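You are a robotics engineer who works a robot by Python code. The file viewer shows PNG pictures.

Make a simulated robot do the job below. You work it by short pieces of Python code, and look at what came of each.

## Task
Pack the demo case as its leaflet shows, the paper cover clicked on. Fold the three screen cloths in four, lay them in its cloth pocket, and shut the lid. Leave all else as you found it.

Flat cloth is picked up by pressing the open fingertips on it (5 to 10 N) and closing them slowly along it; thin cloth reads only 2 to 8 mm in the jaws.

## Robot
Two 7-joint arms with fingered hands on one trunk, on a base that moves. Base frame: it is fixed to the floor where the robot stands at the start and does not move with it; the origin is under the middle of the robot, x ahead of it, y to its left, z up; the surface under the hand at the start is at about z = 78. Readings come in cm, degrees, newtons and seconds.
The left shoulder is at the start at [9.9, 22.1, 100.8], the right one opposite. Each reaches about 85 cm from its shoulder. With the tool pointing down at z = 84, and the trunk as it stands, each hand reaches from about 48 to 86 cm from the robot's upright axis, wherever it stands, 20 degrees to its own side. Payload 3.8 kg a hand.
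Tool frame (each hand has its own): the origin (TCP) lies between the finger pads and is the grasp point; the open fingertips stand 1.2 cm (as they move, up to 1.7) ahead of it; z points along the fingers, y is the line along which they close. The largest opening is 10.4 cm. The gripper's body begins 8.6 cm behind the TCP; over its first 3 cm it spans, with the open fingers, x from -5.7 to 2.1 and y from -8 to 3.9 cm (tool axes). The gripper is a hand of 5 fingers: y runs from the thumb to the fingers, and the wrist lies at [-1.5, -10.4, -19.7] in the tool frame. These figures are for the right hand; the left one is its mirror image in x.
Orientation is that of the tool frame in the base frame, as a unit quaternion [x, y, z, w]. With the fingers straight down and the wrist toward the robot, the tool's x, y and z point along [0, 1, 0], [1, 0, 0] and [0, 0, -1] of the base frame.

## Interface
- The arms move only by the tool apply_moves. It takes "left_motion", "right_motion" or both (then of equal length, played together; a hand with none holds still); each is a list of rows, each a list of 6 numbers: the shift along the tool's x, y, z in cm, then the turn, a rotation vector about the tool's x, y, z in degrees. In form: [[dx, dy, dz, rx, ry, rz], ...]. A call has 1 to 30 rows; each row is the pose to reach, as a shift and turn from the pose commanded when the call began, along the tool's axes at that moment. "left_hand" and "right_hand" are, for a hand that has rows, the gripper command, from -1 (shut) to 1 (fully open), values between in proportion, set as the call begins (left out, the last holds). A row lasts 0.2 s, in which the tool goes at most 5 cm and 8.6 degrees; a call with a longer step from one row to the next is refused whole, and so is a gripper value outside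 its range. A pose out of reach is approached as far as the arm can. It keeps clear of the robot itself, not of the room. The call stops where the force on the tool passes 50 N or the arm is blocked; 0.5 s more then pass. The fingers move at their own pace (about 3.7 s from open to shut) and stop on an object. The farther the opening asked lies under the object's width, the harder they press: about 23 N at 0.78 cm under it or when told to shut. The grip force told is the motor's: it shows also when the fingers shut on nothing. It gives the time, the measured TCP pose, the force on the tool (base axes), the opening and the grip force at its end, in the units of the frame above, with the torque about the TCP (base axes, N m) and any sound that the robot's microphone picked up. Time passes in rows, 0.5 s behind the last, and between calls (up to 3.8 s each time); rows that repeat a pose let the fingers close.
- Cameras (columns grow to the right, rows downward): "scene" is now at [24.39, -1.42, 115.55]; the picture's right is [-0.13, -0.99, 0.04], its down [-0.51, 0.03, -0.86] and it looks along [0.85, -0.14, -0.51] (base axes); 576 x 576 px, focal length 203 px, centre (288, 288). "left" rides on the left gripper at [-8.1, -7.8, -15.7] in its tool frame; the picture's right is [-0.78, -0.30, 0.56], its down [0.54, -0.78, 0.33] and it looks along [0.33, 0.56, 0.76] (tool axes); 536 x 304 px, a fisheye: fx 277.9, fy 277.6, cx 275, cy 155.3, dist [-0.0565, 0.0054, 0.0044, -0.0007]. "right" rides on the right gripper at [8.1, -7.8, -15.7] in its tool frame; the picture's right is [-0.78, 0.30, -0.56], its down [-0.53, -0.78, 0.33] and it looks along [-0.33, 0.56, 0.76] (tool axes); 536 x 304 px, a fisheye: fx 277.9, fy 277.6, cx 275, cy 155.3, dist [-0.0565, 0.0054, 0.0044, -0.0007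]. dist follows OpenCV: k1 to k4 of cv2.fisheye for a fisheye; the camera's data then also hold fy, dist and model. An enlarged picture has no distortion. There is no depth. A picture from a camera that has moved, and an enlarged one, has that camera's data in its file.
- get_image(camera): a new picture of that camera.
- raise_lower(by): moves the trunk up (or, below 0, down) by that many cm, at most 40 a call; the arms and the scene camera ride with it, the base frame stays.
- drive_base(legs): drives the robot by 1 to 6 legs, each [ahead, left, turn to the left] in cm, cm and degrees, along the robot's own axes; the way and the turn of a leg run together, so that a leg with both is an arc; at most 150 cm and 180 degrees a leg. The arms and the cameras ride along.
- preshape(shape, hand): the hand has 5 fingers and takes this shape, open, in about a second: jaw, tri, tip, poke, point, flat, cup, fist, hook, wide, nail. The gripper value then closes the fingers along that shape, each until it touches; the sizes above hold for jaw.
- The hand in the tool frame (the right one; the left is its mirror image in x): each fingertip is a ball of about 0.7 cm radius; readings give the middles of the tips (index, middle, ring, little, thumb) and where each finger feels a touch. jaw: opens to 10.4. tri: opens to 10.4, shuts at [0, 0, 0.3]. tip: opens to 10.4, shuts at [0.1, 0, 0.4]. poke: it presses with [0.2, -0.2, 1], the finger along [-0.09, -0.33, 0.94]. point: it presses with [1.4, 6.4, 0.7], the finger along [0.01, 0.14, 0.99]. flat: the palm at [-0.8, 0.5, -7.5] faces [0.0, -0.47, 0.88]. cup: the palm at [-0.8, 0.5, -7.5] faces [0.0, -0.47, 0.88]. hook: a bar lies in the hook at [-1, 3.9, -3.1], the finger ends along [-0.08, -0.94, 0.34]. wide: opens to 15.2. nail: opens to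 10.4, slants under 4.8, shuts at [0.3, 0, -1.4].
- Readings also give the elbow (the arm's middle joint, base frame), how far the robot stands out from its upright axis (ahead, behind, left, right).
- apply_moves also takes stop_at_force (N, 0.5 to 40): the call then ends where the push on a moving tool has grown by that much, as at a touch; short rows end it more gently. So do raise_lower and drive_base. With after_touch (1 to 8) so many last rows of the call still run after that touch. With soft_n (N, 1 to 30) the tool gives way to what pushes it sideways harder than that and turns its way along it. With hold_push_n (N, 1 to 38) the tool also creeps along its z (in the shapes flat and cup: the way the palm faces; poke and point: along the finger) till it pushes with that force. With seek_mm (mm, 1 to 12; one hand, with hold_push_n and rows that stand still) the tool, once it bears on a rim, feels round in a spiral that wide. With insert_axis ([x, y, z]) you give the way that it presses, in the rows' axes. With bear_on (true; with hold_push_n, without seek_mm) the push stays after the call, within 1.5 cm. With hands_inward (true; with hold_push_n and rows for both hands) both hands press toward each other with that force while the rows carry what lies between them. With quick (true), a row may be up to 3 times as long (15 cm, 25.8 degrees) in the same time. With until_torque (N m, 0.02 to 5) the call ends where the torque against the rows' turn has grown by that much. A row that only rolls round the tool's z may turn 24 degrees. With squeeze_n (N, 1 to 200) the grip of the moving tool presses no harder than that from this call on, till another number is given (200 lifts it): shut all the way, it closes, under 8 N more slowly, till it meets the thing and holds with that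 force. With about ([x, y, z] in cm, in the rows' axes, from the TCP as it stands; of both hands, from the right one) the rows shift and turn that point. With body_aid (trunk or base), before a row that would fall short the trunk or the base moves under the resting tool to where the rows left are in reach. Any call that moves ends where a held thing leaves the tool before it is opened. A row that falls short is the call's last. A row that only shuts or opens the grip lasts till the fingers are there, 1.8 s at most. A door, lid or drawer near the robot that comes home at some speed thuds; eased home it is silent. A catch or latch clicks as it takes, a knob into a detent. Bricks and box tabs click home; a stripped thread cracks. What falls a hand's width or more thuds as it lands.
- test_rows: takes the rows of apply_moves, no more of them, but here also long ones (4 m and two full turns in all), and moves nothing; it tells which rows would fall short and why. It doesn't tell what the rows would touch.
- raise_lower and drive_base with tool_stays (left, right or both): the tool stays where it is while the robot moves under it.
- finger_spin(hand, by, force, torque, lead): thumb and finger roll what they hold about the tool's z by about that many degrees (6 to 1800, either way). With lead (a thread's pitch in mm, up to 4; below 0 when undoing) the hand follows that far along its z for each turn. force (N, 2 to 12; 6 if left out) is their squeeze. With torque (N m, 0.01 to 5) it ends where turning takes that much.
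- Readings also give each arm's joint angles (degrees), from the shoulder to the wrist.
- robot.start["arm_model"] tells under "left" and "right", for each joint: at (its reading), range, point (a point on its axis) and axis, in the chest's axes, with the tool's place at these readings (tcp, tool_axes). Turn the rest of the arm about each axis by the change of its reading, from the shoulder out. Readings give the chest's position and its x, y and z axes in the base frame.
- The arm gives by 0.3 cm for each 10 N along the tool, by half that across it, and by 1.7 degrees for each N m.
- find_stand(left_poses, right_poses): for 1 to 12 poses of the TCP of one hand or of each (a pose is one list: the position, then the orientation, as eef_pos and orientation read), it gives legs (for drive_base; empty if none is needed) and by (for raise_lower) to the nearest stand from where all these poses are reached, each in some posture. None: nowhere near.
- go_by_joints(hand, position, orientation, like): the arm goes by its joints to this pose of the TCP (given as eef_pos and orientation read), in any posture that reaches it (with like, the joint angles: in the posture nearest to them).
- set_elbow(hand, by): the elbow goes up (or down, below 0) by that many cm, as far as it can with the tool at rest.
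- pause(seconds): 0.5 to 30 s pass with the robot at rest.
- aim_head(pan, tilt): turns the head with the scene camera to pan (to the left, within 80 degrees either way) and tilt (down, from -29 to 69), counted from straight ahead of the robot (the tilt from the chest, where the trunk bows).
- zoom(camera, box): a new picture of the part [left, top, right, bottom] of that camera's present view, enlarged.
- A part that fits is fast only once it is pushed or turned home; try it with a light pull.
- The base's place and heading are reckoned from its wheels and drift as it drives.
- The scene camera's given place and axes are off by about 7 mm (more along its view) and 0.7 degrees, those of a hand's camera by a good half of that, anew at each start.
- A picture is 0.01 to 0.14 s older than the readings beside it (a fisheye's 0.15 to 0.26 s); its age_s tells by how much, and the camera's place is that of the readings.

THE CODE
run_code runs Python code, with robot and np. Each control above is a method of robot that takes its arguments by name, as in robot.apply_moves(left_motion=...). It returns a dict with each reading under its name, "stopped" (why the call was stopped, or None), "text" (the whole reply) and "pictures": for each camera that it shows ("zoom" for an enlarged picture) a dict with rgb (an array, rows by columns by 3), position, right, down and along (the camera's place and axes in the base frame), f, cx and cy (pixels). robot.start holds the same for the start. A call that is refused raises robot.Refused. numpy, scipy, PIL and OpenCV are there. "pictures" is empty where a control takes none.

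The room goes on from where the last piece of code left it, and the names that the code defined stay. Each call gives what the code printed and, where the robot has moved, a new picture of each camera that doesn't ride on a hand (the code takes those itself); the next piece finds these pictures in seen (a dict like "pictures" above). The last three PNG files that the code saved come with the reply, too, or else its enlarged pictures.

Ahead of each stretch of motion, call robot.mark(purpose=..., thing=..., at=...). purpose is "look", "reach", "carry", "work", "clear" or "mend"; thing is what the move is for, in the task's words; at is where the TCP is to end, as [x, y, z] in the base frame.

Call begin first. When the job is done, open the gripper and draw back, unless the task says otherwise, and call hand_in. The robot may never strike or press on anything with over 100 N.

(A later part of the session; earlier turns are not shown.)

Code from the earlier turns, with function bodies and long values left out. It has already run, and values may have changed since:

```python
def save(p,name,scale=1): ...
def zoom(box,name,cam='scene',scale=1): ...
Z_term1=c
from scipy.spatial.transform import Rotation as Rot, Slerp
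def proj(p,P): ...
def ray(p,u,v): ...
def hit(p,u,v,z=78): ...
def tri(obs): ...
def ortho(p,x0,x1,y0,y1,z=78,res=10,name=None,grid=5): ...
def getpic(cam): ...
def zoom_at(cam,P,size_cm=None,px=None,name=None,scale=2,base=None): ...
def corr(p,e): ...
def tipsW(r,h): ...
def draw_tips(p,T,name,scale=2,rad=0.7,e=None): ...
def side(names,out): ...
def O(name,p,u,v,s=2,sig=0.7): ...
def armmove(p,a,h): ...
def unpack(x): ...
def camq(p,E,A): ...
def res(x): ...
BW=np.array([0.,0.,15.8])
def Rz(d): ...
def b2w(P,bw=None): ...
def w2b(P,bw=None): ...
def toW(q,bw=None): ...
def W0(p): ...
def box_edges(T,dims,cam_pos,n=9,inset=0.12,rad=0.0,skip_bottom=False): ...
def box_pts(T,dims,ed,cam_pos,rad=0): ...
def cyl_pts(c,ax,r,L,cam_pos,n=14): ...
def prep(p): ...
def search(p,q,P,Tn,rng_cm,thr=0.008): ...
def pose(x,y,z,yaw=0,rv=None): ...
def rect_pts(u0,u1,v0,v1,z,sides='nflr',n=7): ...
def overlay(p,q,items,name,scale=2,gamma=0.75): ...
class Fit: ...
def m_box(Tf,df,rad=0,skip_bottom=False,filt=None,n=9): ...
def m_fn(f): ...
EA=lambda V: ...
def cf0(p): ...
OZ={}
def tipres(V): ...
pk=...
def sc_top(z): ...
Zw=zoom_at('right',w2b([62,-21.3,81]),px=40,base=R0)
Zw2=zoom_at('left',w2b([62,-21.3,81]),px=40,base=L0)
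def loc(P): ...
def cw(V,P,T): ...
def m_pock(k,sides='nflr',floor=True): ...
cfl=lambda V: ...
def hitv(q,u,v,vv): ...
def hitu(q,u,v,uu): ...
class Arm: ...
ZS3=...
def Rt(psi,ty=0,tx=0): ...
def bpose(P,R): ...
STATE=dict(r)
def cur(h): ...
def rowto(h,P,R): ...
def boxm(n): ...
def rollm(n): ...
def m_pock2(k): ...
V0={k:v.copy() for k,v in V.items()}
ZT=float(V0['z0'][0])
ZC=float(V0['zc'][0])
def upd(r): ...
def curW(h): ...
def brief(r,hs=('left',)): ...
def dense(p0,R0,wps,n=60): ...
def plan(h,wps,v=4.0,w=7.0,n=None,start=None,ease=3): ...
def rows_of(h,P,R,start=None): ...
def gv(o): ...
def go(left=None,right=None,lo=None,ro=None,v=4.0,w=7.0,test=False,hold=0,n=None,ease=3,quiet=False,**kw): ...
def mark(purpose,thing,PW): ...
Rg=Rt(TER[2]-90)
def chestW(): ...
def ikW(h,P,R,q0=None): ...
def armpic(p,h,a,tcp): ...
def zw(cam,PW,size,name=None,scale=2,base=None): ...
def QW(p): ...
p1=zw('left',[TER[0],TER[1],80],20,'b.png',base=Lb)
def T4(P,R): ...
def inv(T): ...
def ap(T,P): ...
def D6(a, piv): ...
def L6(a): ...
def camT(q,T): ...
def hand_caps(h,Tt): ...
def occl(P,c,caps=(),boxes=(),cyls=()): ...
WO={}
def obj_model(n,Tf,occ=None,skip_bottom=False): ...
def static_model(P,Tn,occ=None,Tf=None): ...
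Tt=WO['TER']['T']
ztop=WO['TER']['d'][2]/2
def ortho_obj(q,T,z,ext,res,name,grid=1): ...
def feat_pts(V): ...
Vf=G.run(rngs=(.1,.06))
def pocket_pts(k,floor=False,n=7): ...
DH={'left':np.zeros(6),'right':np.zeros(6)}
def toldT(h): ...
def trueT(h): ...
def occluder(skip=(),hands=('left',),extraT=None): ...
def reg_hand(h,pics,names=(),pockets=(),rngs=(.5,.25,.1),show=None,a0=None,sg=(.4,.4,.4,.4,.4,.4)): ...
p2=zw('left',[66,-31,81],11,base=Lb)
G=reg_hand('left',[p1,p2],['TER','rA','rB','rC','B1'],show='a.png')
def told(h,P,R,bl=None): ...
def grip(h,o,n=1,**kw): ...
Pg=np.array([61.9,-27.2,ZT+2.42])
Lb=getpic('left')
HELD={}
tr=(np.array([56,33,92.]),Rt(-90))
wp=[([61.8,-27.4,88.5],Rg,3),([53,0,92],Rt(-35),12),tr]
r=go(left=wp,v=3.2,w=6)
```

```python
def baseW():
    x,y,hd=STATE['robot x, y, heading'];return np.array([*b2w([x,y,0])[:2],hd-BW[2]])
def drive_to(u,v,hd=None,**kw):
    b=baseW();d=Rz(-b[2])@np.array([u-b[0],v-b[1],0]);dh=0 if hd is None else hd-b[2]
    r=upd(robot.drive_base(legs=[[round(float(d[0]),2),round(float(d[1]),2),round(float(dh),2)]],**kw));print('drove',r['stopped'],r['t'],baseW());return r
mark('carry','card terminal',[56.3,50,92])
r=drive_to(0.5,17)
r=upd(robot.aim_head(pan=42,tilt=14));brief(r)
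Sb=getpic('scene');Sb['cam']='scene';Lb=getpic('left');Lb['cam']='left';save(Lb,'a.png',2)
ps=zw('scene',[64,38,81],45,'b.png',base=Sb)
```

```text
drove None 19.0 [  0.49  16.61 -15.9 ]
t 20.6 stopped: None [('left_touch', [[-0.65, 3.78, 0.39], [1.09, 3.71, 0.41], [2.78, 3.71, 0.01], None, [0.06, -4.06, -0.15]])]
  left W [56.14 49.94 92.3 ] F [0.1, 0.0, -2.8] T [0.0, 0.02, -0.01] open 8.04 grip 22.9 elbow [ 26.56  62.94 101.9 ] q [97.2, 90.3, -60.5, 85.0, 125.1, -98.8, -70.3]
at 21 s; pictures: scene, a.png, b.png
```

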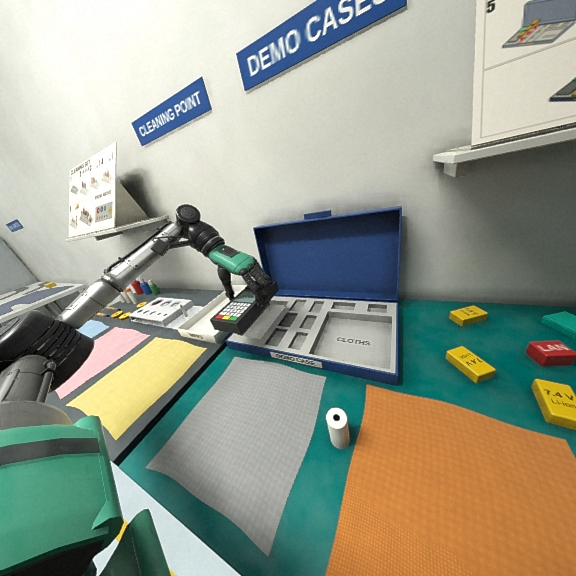

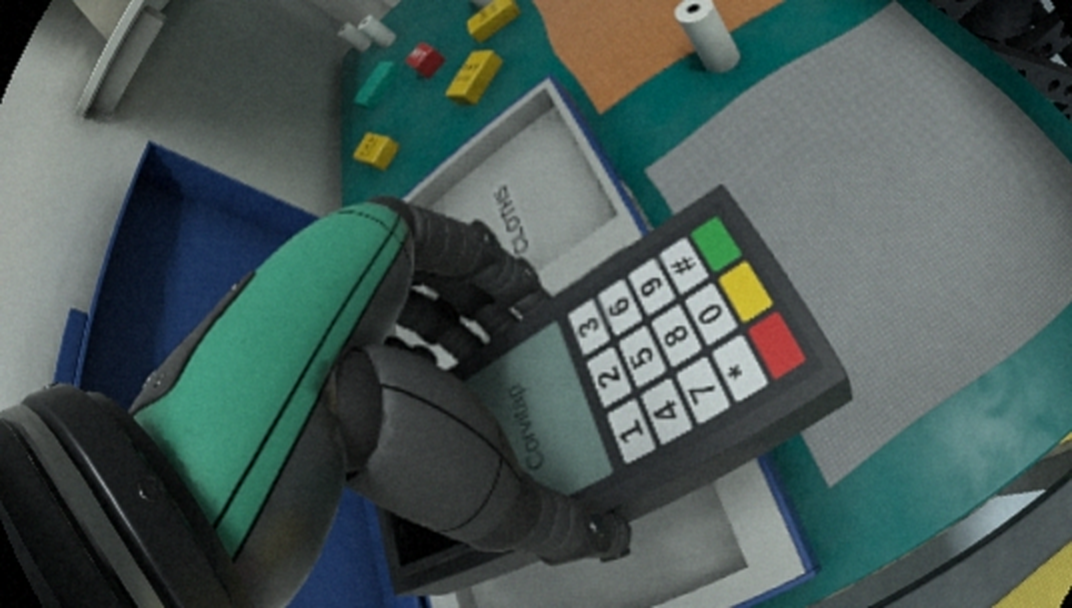

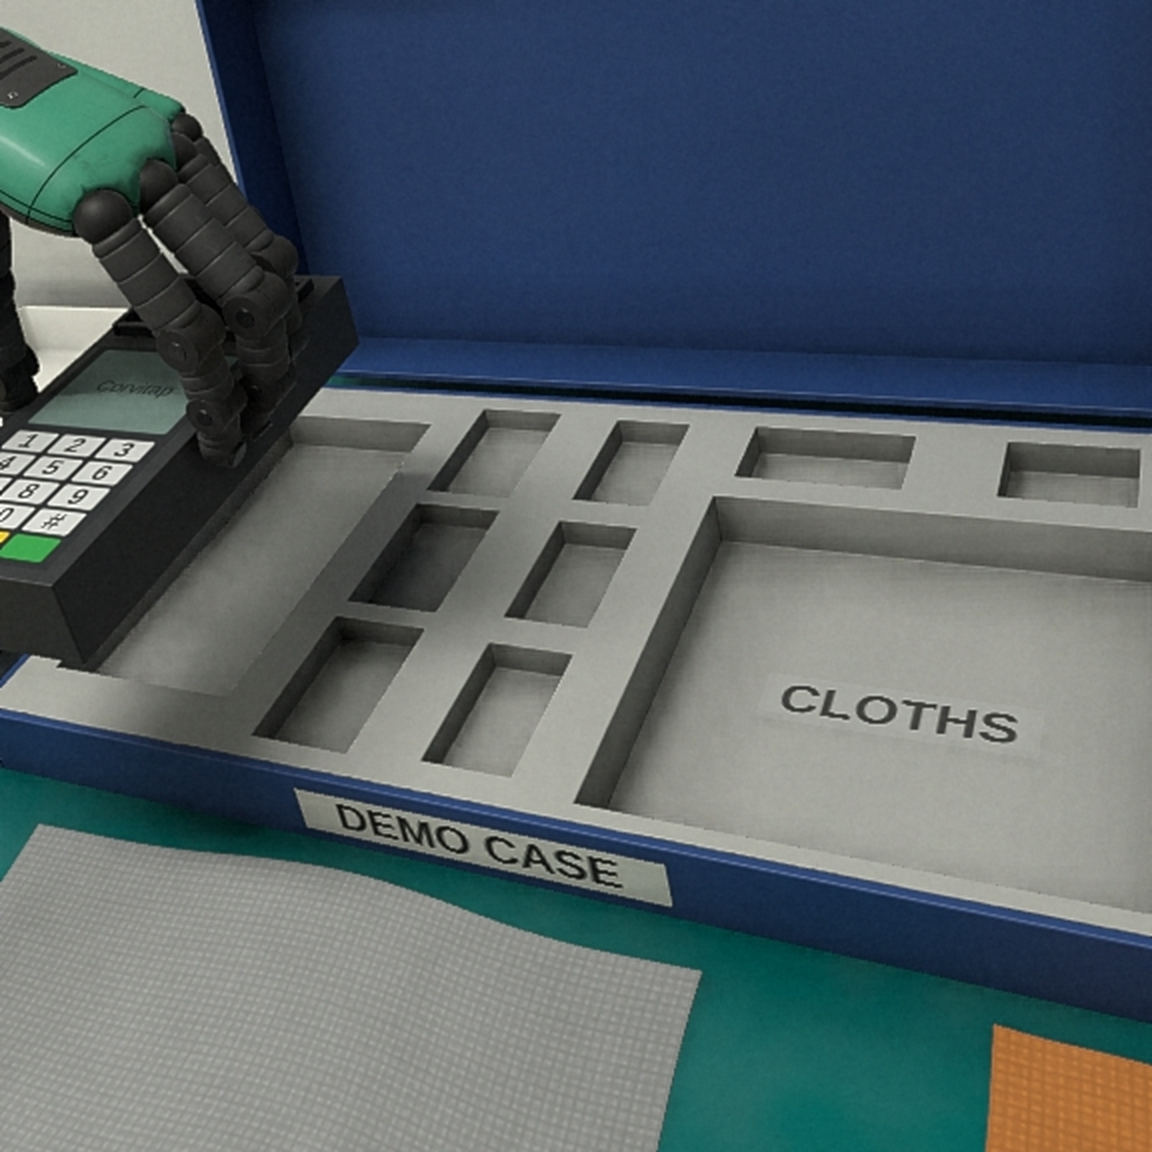

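```python
def coarse(p,q,P,Tn,span=1.6,step=.1):
    g=prep(p);H,W=g.shape[:2];gx=np.gradient(g,axis=1);gy=np.gradient(g,axis=0);best=(-1,0,0)
    uv=proj(q,P);t=proj(q,P+.01*Tn)-uv;t/=np.linalg.norm(t,axis=1)[:,None];nr=np.stack([-t[:,1],t[:,0]],1)
    for du in np.arange(-span,span+.01,step):
        for dv in np.arange(-span,span+.01,step):
            x=np.nan_to_num(proj(q,P+[du,dv,0]),nan=-5).astype(int);ok=(x[:,0]>=0)&(x[:,0]<W)&(x[:,1]>=0)&(x[:,1]<H);x=x[ok]
            s=np.minimum(np.linalg.norm(gx[x[:,1],x[:,0]]*nr[ok,:1]+gy[x[:,1],x[:,0]]*nr[ok,1:],axis=1),.03).sum()
            if s>best[0]: best=(s,du,dv)
    return best
DS=np.zeros(6)
def sync_held():
    for h,(n,Tio) in HELD.items(): WO[n]['T']=trueT(h)@Tio
def reg_base(pics,names=(),pockets=None,show=None,span=1.6):
    global BW,DS
    pockets=list(pk) if pockets is None else pockets
    sync_held();occ=occluder(hands=('left','right'));q=QW(pics[0]);d=np.zeros(6)
    if pockets and span:
        P=np.vstack([pocket_pts(k)[0] for k in pockets]);Tn=np.vstack([pocket_pts(k)[1] for k in pockets]);keep=~occ(P,q['position'],None)
        b=coarse(pics[0],q,P[keep],Tn[keep],span);d[:2]=-b[1],-b[2]
    G=Fit();G.par('s',d,[1.5,1.5,.06,.06,.06,1.5]);piv=q['position']
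    for p in pics:
        q=QW(p);cf=lambda V,q=q:camT(q,D6(V['s'],piv))
        for k in pockets: G.add(p,cf,static_model(*pocket_pts(k),occ),k)
        for n in names: G.add(p,cf,obj_model(n,lambda V,n=n:WO[n]['T'],occ),n)
    s=G.run(rngs=(.45,.25,.12))['s'];print([x for x in G.stats if x[1]])
    if show: G.show(pics[0],show)
    D=D6(s*[1,1,0,0,0,1],piv);org=ap(D,b2w([0,0,0]));yaw=BW[2]-s[5]
    o=-Rz(yaw)@org;BW=np.array([o[0],o[1],yaw]);DS=s*[0,0,1,1,1,0];print('BW',BW,'base',baseW());sync_held()
def measure(h,hp,sp=(),pockets=None,names=(),rngs=(.4,.2,.1),show=True,osg=(.3,.3,.3,2,2,2),asg=(.3,.3,.3,.4,.4,.4),held=True):
    global DS
    pockets=list(pk) if pockets is None else pockets
    sync_held();occ=occluder(hands=(h,));Tt=toldT(h);piv=Tt[:3,3]
    G=Fit();G.par('a',DH[h],asg);G.par('s',DS,[.08,.08,.08,.08,.08,.08])
    n=None
    if held and h in HELD:
        n,Tio=HELD[h];G.par('o',np.zeros(6),osg);Tf=lambda V:D6(V['a'],piv)@Tt@Tio@L6(V['o'])
    for p in list(hp)+list(sp):
        q=QW(p)
        cf=(lambda V,q=q:camT(q,D6(V['s'],q['position']))) if p['cam']=='scene' else (lambda V,q=q:camT(q,D6(V['a'],piv)))
        tag=p['cam'][0]+':'
        for k in pockets: G.add(p,cf,static_model(*pocket_pts(k),occ),tag+k)
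        for m in names: G.add(p,cf,obj_model(m,lambda V,m=m:WO[m]['T'],occ),tag+m)
        if n: G.add(p,cf,obj_model(n,Tf,occ),tag+n)
    V=G.run(rngs=rngs);print([(s[0],s[1],s[3]) for s in G.stats if s[1]>2])
    DH[h]=V['a'].copy();DS=V['s'].copy()
    if n: HELD[h]=(n,Tio@L6(V['o']));sync_held();print('in hand',HELD[h][1][:3,3]);describe(n)
    if show:
        if hp: G.show(hp[0],'a.png')
        if sp: G.show(sp[0],'b.png')
    return G
def describe(n):
    T=WO[n]['T'];x=T[:3,0];print(n,'at',T[:3,3],'yaw %.2f'%np.degrees(np.arctan2(x[1],x[0])),'pitch %.2f'%np.degrees(np.arcsin(x[2])),'roll %.2f'%np.degrees(np.arcsin(T[2,1])))
ps2=zw('scene',[62,0,80],30,base=Sb)
reg_base([ps,ps2],names=['B1','B2','B3','LAN'])
ps3=zw('scene',[57,50,88],26,base=Sb);pl=zw('left',[55,45,86],16,base=Lb);pl2=zw('left',[53,49,91],8,base=Lb)
G=measure('left',[pl,pl2],[ps3,ps],names=['rD'])
```

```text
s [-0.06  0.06 -0.02  0.01  0.01 -0.06] +- [0.02 0.03 0.02 0.02 0.02 0.02]
[('T', 35, 35, 0.017), ('b1', 28, 28, 0.008), ('b2', 28, 28, 0.013), ('b3', 28, 28, 0.006), ('r1', 28, 28, 0.008), ('r2', 28, 28, 0.011), ('r3', 28, 28, 0.01), ('P', 28, 28, 0.01), ('L', 27, 28, 0.017), ('C', 36, 48, 0.013), ('B1', 32, 96, 0.032), ('B2', 93, 96, 0.019), ('B3', 95, 96, 0.043), ('LAN', 45, 102, 0.022)]
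BW [ 0.09 -0.06 15.86] base [  0.43  16.7  -15.86]
a [ 0.16  0.08  0.1   0.28 -0.26 -0.24] +- [0.02 0.02 0.03 0.06 0.06 0.04]
s [-0.04 -0.03  0.03 -0.01  0.02  0.02] +- [0.02 0.04 0.03 0.03 0.03 0.03]
o [ 0.23  0.27 -0.11 -0.15 -0.94 -0.35] +- [0.   0.01 0.02 0.1  0.09 0.05]
[('l:T', 14, 0.021), ('l:C', 24, 0.025), ('l:rD', 8, 0.073), ('l:TER', 77, 0.017), ('l:T', 6, 0.008), ('l:C', 7, 0.009), ('l:TER', 65, 0.017), ('s:T', 35, 0.009), ('s:b1', 28, 0.01), ('s:b2', 28, 0.012), ('s:b3', 18, 0.014), ('s:r1', 16, 0.005), ('s:TER', 125, 0.015), ('s:T', 35, 0.015), ('s:b1', 28, 0.007), ('s:b2', 28, 0.012), ('s:b3', 28, 0.008), ('s:r1', 28, 0.007), ('s:r2', 28, 0.01), ('s:r3', 28, 0.007), ('s:P', 28, 0.012), ('s:L', 28, 0.008), ('s:C', 36, 0.01), ('s:TER', 80, 0.015)]
in hand [ 0.36 -0.29  1.03]
TER at [56.64 50.35 91.37] yaw 0.11 pitch 0.98 roll 0.70
at 21 s; pictures: a.png, b.png
```

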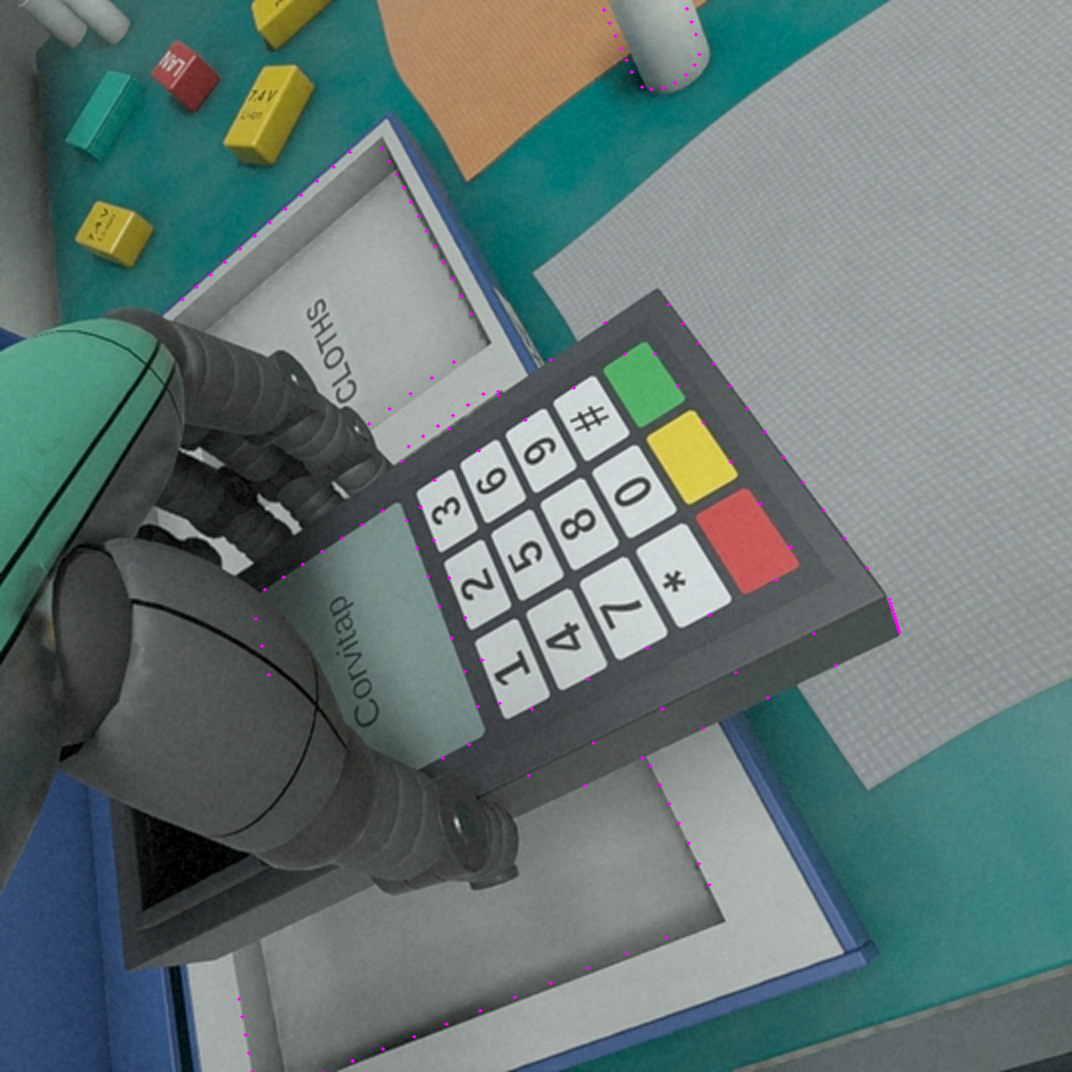

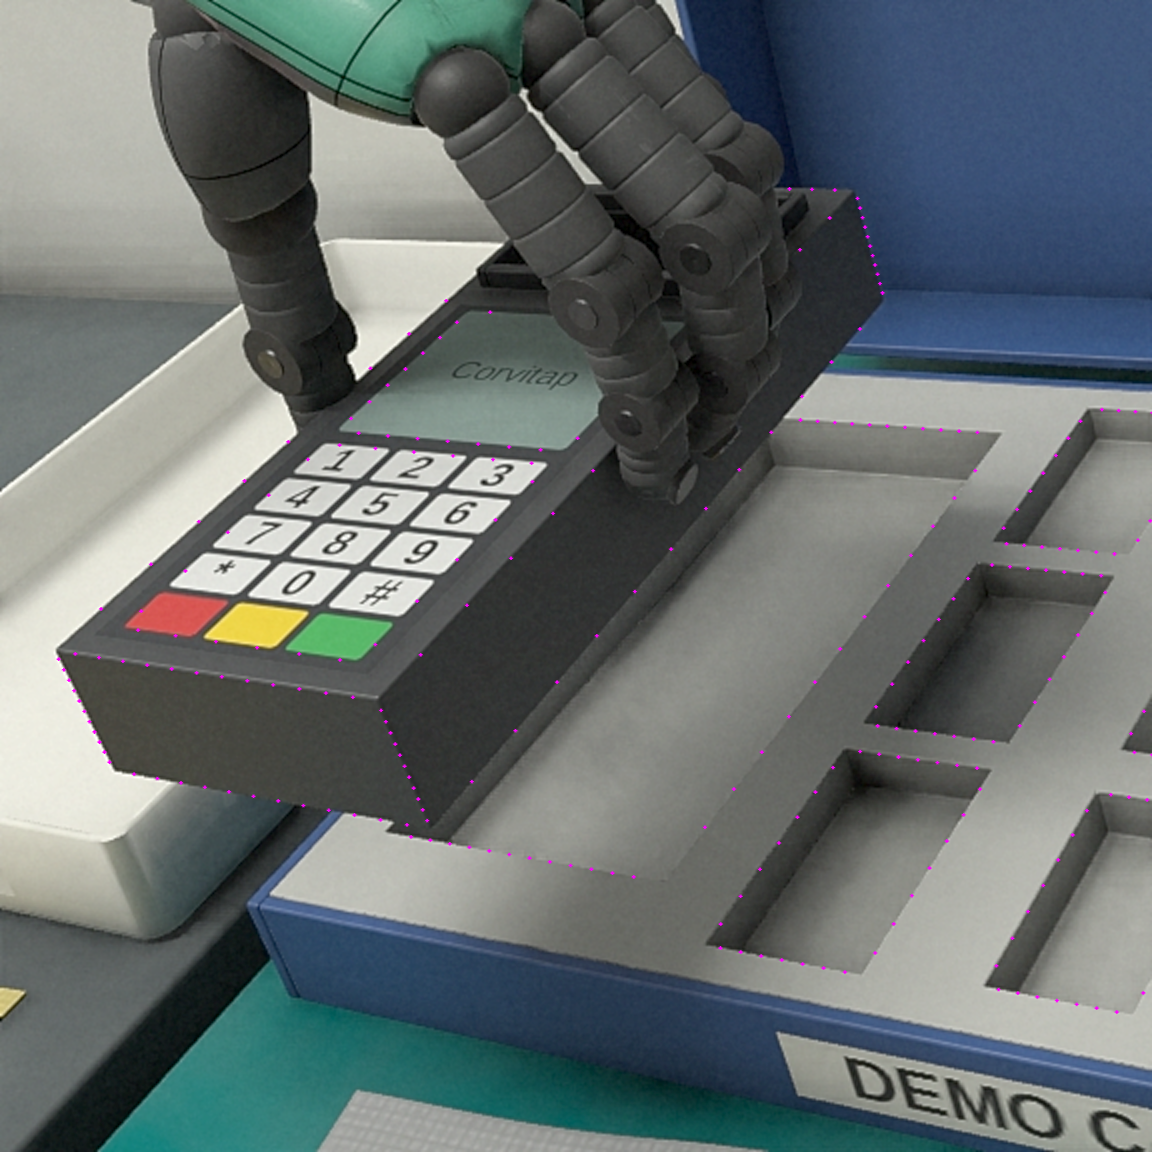

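```python
def pcen(k): v=V0[k];return cw(V0,np.array([(v[0]+v[1])/2,(v[2]+v[3])/2,ZC]),np.zeros(3))[0]
def hand_for(h,Tobj,bl=None):
    T=Tobj@inv(HELD[h][1]);return told(h,T[:3,3],T[:3,:3],bl)
def look(h,PW,hs=(14,7),ss=(22,40),sP=None):
    Sb=getpic('scene');Hb=getpic(h);sP=PW if sP is None else sP
    return [zw(h,PW,s,base=Hb) for s in hs],[zw('scene',sP,s,base=Sb) for s in ss]
cT=pcen('T');hT=WO['TER']['d'][2]/2
tg=pose(cT[0],cT[1],ZC+.6+hT,0)
up=pose(cT[0]-1,cT[1]-.3,ZC+4+hT,0)
mark('carry','card terminal',hand_for('left',tg)[0])
r=go(left=[hand_for('left',up,3),hand_for('left',tg)],v=2.2)
hp,sp=look('left',cT+[-3,-1,1],hs=(15,9),ss=(24,42),sP=cT+[-1,-2,1])
G=measure('left',hp,sp,osg=(.1,.1,.1,1,1,1));print(cT)
```

```text
t 22.5 stopped: None [('left_touch', [[-0.67, 3.71, 0.39], [1.11, 3.71, 0.39], [2.75, 3.7, 0.0], None, [0.04, -4.11, -0.1]])]
  left W [63.93 52.86 83.99] F [0.0, 0.0, -2.8] T [0.01, 0.0, 0.01] open 8.04 grip 22.6 elbow [33.46 59.17 99.4 ] q [92.3, 74.3, -61.9, 57.8, 117.6, -99.2, -85.8]
a [ 0.04 -0.03  0.25 -0.38 -0.21  0.31] +- [0.01 0.01 0.02 0.08 0.11 0.05]
s [-0.02 -0.05  0.07  0.    0.07  0.04] +- [0.03 0.03 0.04 0.04 0.03 0.03]
o [-0.02 -0.02 -0.04  0.73  0.25 -0.37] +- [0.   0.01 0.02 0.12 0.11 0.05]
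[('l:T', 6, 0.022), ('l:b1', 21, 0.024), ('l:b2', 10, 0.043), ('l:r1', 26, 0.015), ('l:r2', 14, 0.05), ('l:P', 6, 0.02), ('l:L', 10, 0.273), ('l:C', 34, 0.057), ('l:TER', 79, 0.011), ('l:T', 6, 0.02), ('l:b1', 12, 0.01), ('l:b2', 6, 0.013), ('l:r2', 10, 0.026), ('l:TER', 79, 0.016), ('s:T', 24, 0.012), ('s:b1', 28, 0.01), ('s:b2', 28, 0.01), ('s:b3', 26, 0.013), ('s:r1', 23, 0.004), ('s:r2', 10, 0.01), ('s:TER', 123, 0.018), ('s:T', 24, 0.015), ('s:b1', 28, 0.011), ('s:b2', 28, 0.013), ('s:b3', 28, 0.014), ('s:r1', 28, 0.005), ('s:r2', 28, 0.01), ('s:r3', 28, 0.01), ('s:P', 8, 0.011), ('s:C', 17, 0.012), ('s:TER', 123, 0.023)]
in hand [ 0.35 -0.27  1.07]
TER at [64.3  53.09 83.15] yaw 0.30 pitch -0.25 roll -0.04
[64.39 53.19 80.99]
at 23 s; pictures: scene, a.png, b.png
```

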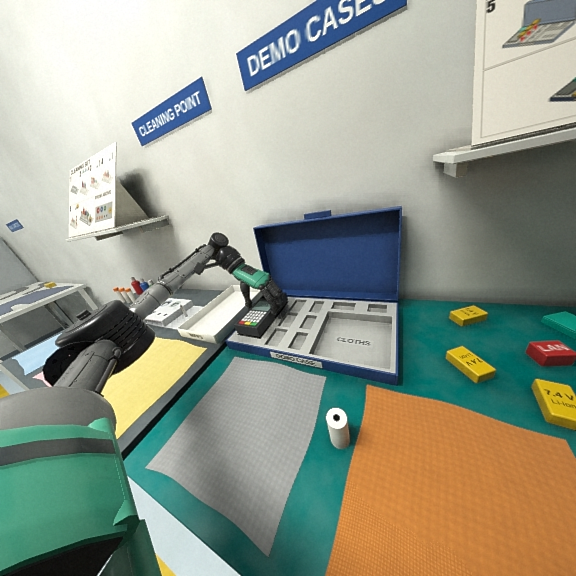

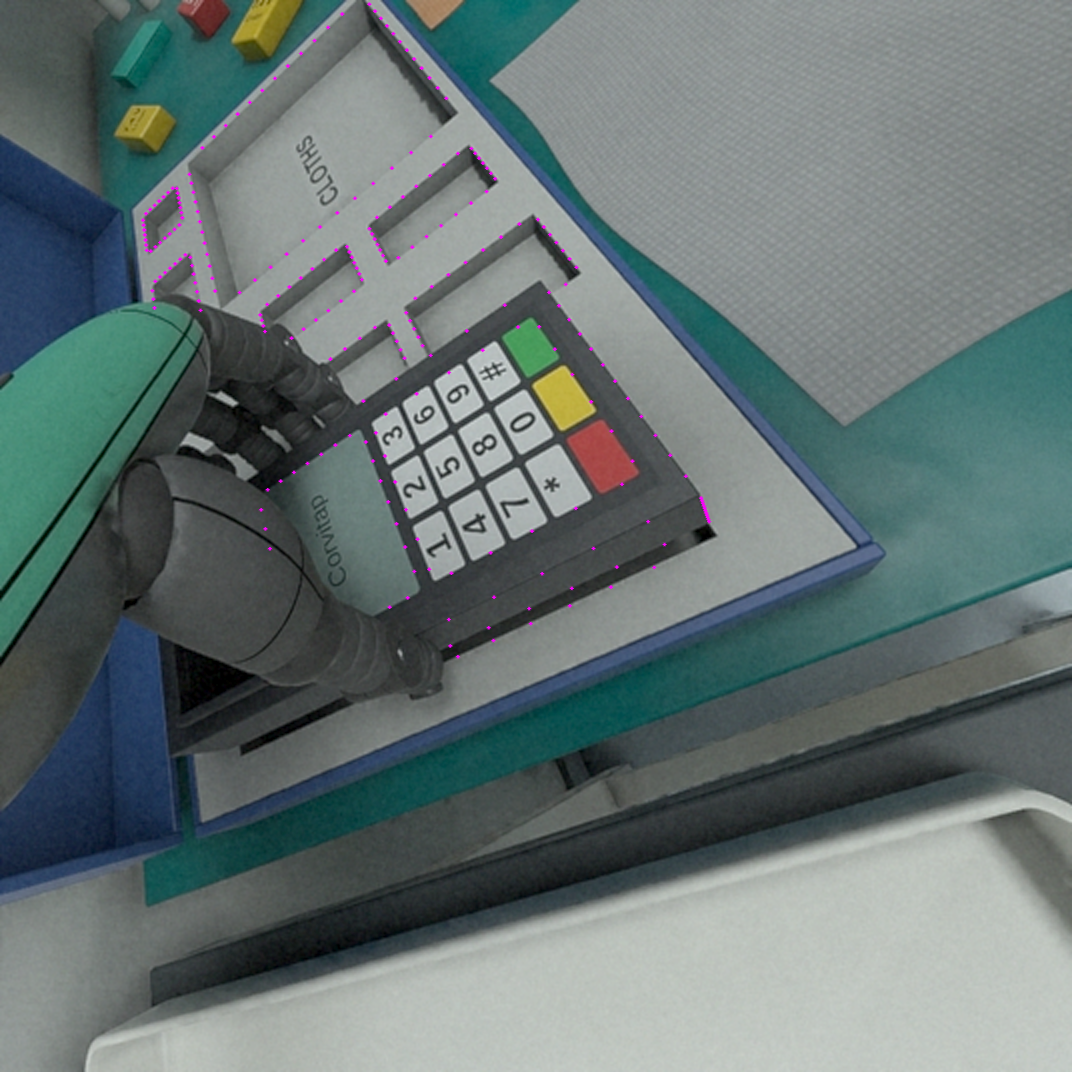

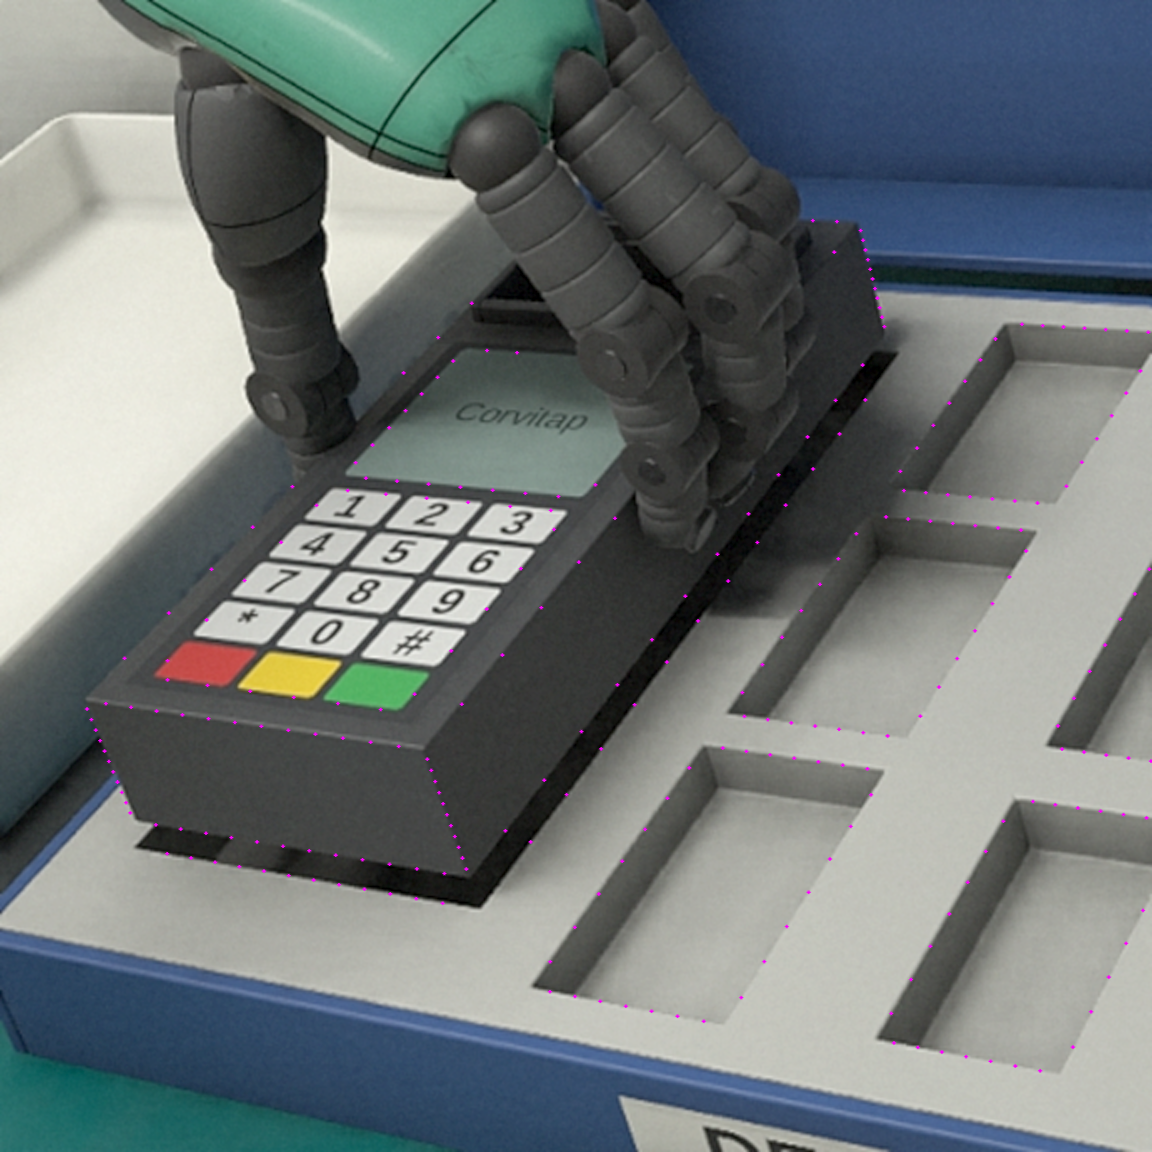

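```python
Sb=getpic('scene');Hb=getpic('left')
sp+= [zw('scene',cT+[-8,0,1],11,base=Sb),zw('scene',cT+[8,-4,1],11,base=Sb)]
hp+= [zw('left',cT+[-7,3,1],5,base=Hb),zw('left',cT+[6,4,1],7,base=Hb)]
Tio_keep=HELD['left'][1].copy()
for it in range(2): G=measure('left',hp,sp,pockets=['T','b1','b2','b3','r1','r2'],osg=(.1,.1,.1,1,1,1),rngs=(.2,.12,.08),show=False)
G.show(sp[2],'a.png');G.show(hp[2],'b.png');G.show(hp[3],'c.png')
```

```text
a [ 0.05 -0.02  0.23 -0.82 -0.33  0.22] +- [0.01 0.01 0.02 0.08 0.1  0.05]
s [-0.03 -0.04  0.12 -0.04  0.08  0.05] +- [0.03 0.03 0.04 0.04 0.03 0.03]
o [0.   0.01 0.01 0.3  0.11 0.03] +- [0.   0.01 0.01 0.1  0.1  0.05]
[('l:T', 5, 0.013), ('l:b1', 20, 0.017), ('l:b2', 9, 0.028), ('l:r1', 28, 0.013), ('l:r2', 22, 0.018), ('l:TER', 78, 0.01), ('l:T', 5, 0.014), ('l:b1', 14, 0.009), ('l:b2', 9, 0.009), ('l:r1', 4, 0.007), ('l:r2', 20, 0.016), ('l:TER', 77, 0.012), ('l:T', 5, 0.012), ('l:TER', 34, 0.005), ('l:TER', 12, 0.013), ('s:T', 24, 0.015), ('s:b1', 28, 0.012), ('s:b2', 28, 0.01), ('s:b3', 26, 0.012), ('s:r1', 23, 0.004), ('s:r2', 10, 0.009), ('s:TER', 123, 0.018), ('s:T', 24, 0.007), ('s:b1', 28, 0.01), ('s:b2', 28, 0.013), ('s:b3', 28, 0.014), ('s:r1', 28, 0.006), ('s:r2', 28, 0.009), ('s:TER', 124, 0.022), ('s:T', 14, 0.007), ('s:b1', 4, 0.019), ('s:TER', 71, 0.013), ('s:T', 6, 0.004), ('s:b2', 12, 0.004), ('s:b3', 21, 0.009), ('s:TER', 23, 0.023)]
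in hand [ 0.35 -0.28  1.07]
TER at [64.3  53.1  83.14] yaw 0.25 pitch -0.24 roll -0.16
a [ 0.05 -0.02  0.22 -0.84 -0.33  0.22] +- [0.01 0.01 0.02 0.08 0.1  0.05]
s [-0.03 -0.04  0.13 -0.05  0.09  0.05] +- [0.03 0.03 0.04 0.04 0.03 0.03]
o [-0.    0.    0.    0.01  0.   -0.  ] +- [0.   0.01 0.01 0.1  0.1  0.05]
[('l:T', 5, 0.012), ('l:b1', 20, 0.017), ('l:b2', 9, 0.028), ('l:r1', 28, 0.014), ('l:r2', 22, 0.017), ('l:TER', 78, 0.009), ('l:T', 5, 0.013), ('l:b1', 14, 0.009), ('l:b2', 9, 0.009), ('l:r1', 4, 0.006), ('l:r2', 20, 0.016), ('l:TER', 77, 0.011), ('l:T', 5, 0.011), ('l:TER', 34, 0.005), ('l:TER', 12, 0.012), ('s:T', 24, 0.015), ('s:b1', 28, 0.012), ('s:b2', 28, 0.01), ('s:b3', 26, 0.012), ('s:r1', 23, 0.003), ('s:r2', 10, 0.008), ('s:TER', 124, 0.018), ('s:T', 24, 0.006), ('s:b1', 28, 0.01), ('s:b2', 28, 0.013), ('s:b3', 28, 0.015), ('s:r1', 28, 0.005), ('s:r2', 28, 0.009), ('s:TER', 125, 0.022), ('s:T', 14, 0.009), ('s:b1', 4, 0.02), ('s:TER', 71, 0.013), ('s:T', 6, 0.004), ('s:b2', 12, 0.004), ('s:b3', 21, 0.009), ('s:TER', 24, 0.023)]
in hand [ 0.35 -0.28  1.06]
TER at [64.3  53.1  83.13] yaw 0.24 pitch -0.24 roll -0.17
at 23 s; pictures: a.png, b.png, c.png
```

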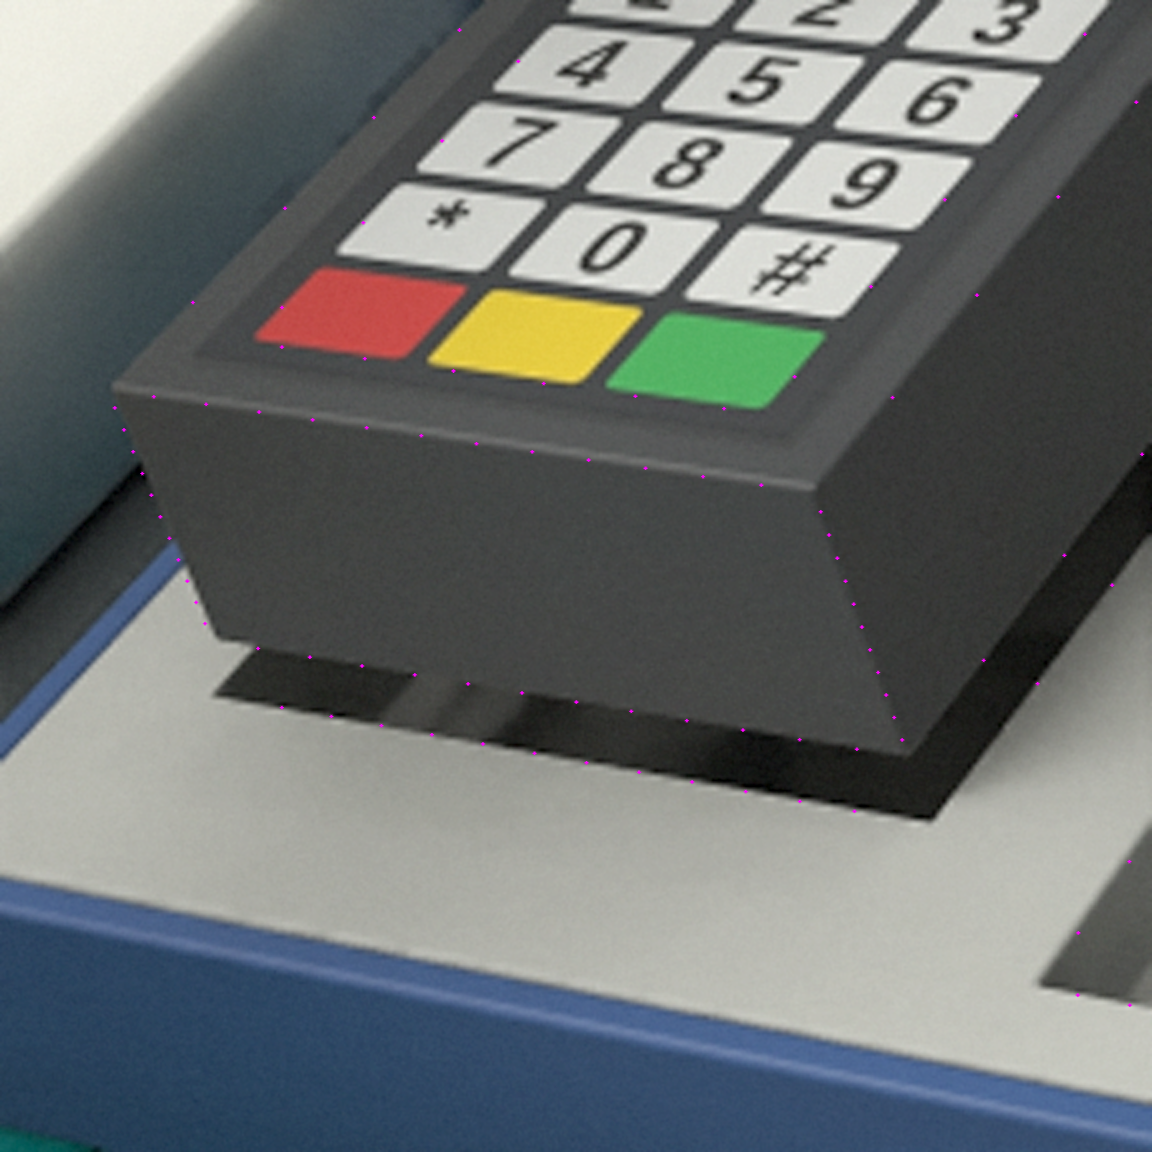

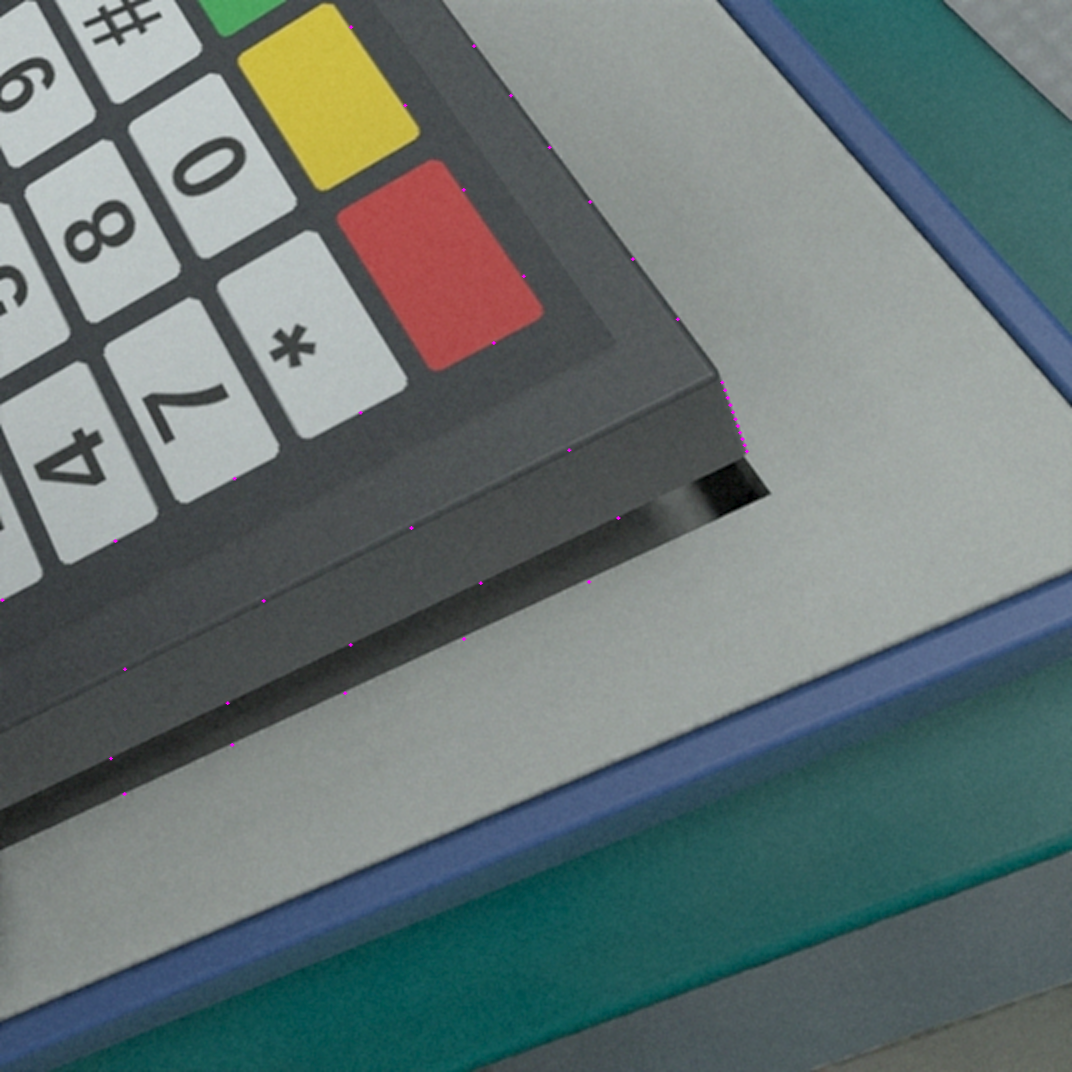

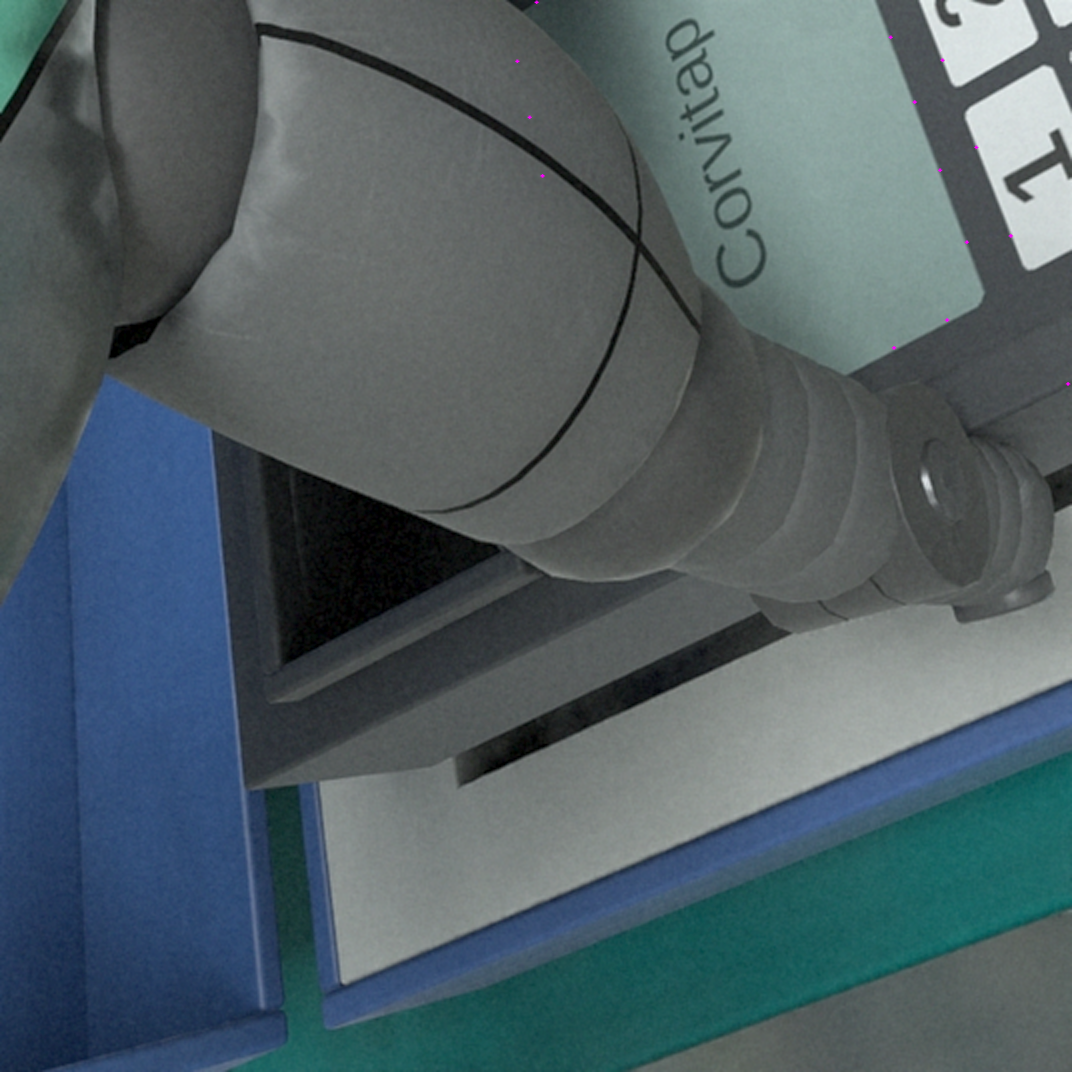

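```python
def lower(h,Tobj_top,z_end,v=.3,f=4,**kw):
    T1=Tobj_top.copy();T2=Tobj_top.copy();T2[2,3]=z_end
    return go(**{h:[hand_for(h,T1,.05),hand_for(h,T2)]},v=v,w=1,stop_at_force=f,ease=2,**kw)
mark('carry','card terminal',hand_for('left',pose(cT[0],cT[1],81.35,0))[0])
r=lower('left',pose(cT[0],cT[1],ZC+.4+hT,0),81.35)
sync_held();describe('TER')
Sb=getpic('scene');p=zw('scene',cT+[-1,-2,1],24,'a.png',base=Sb)
```

```text
t 24.5 stopped: None [('left_touch', [[-0.57, 3.55, 0.38], [1.03, 3.6, 0.39], [2.65, 3.75, -0.03], None, [0.05, -4.1, -0.11]])]
  left W [64.02 52.86 82.24] F [0.0, 0.0, -2.7] T [0.01, -0.01, 0.01] open 8.04 grip 22.8 elbow [33.35 59.2  98.89] q [90.0, 74.3, -62.1, 57.8, 118.2, -97.2, -87.2]
TER at [64.4  53.1  81.38] yaw 0.24 pitch -0.13 roll -0.19
at 25 s; pictures: scene, a.png
```

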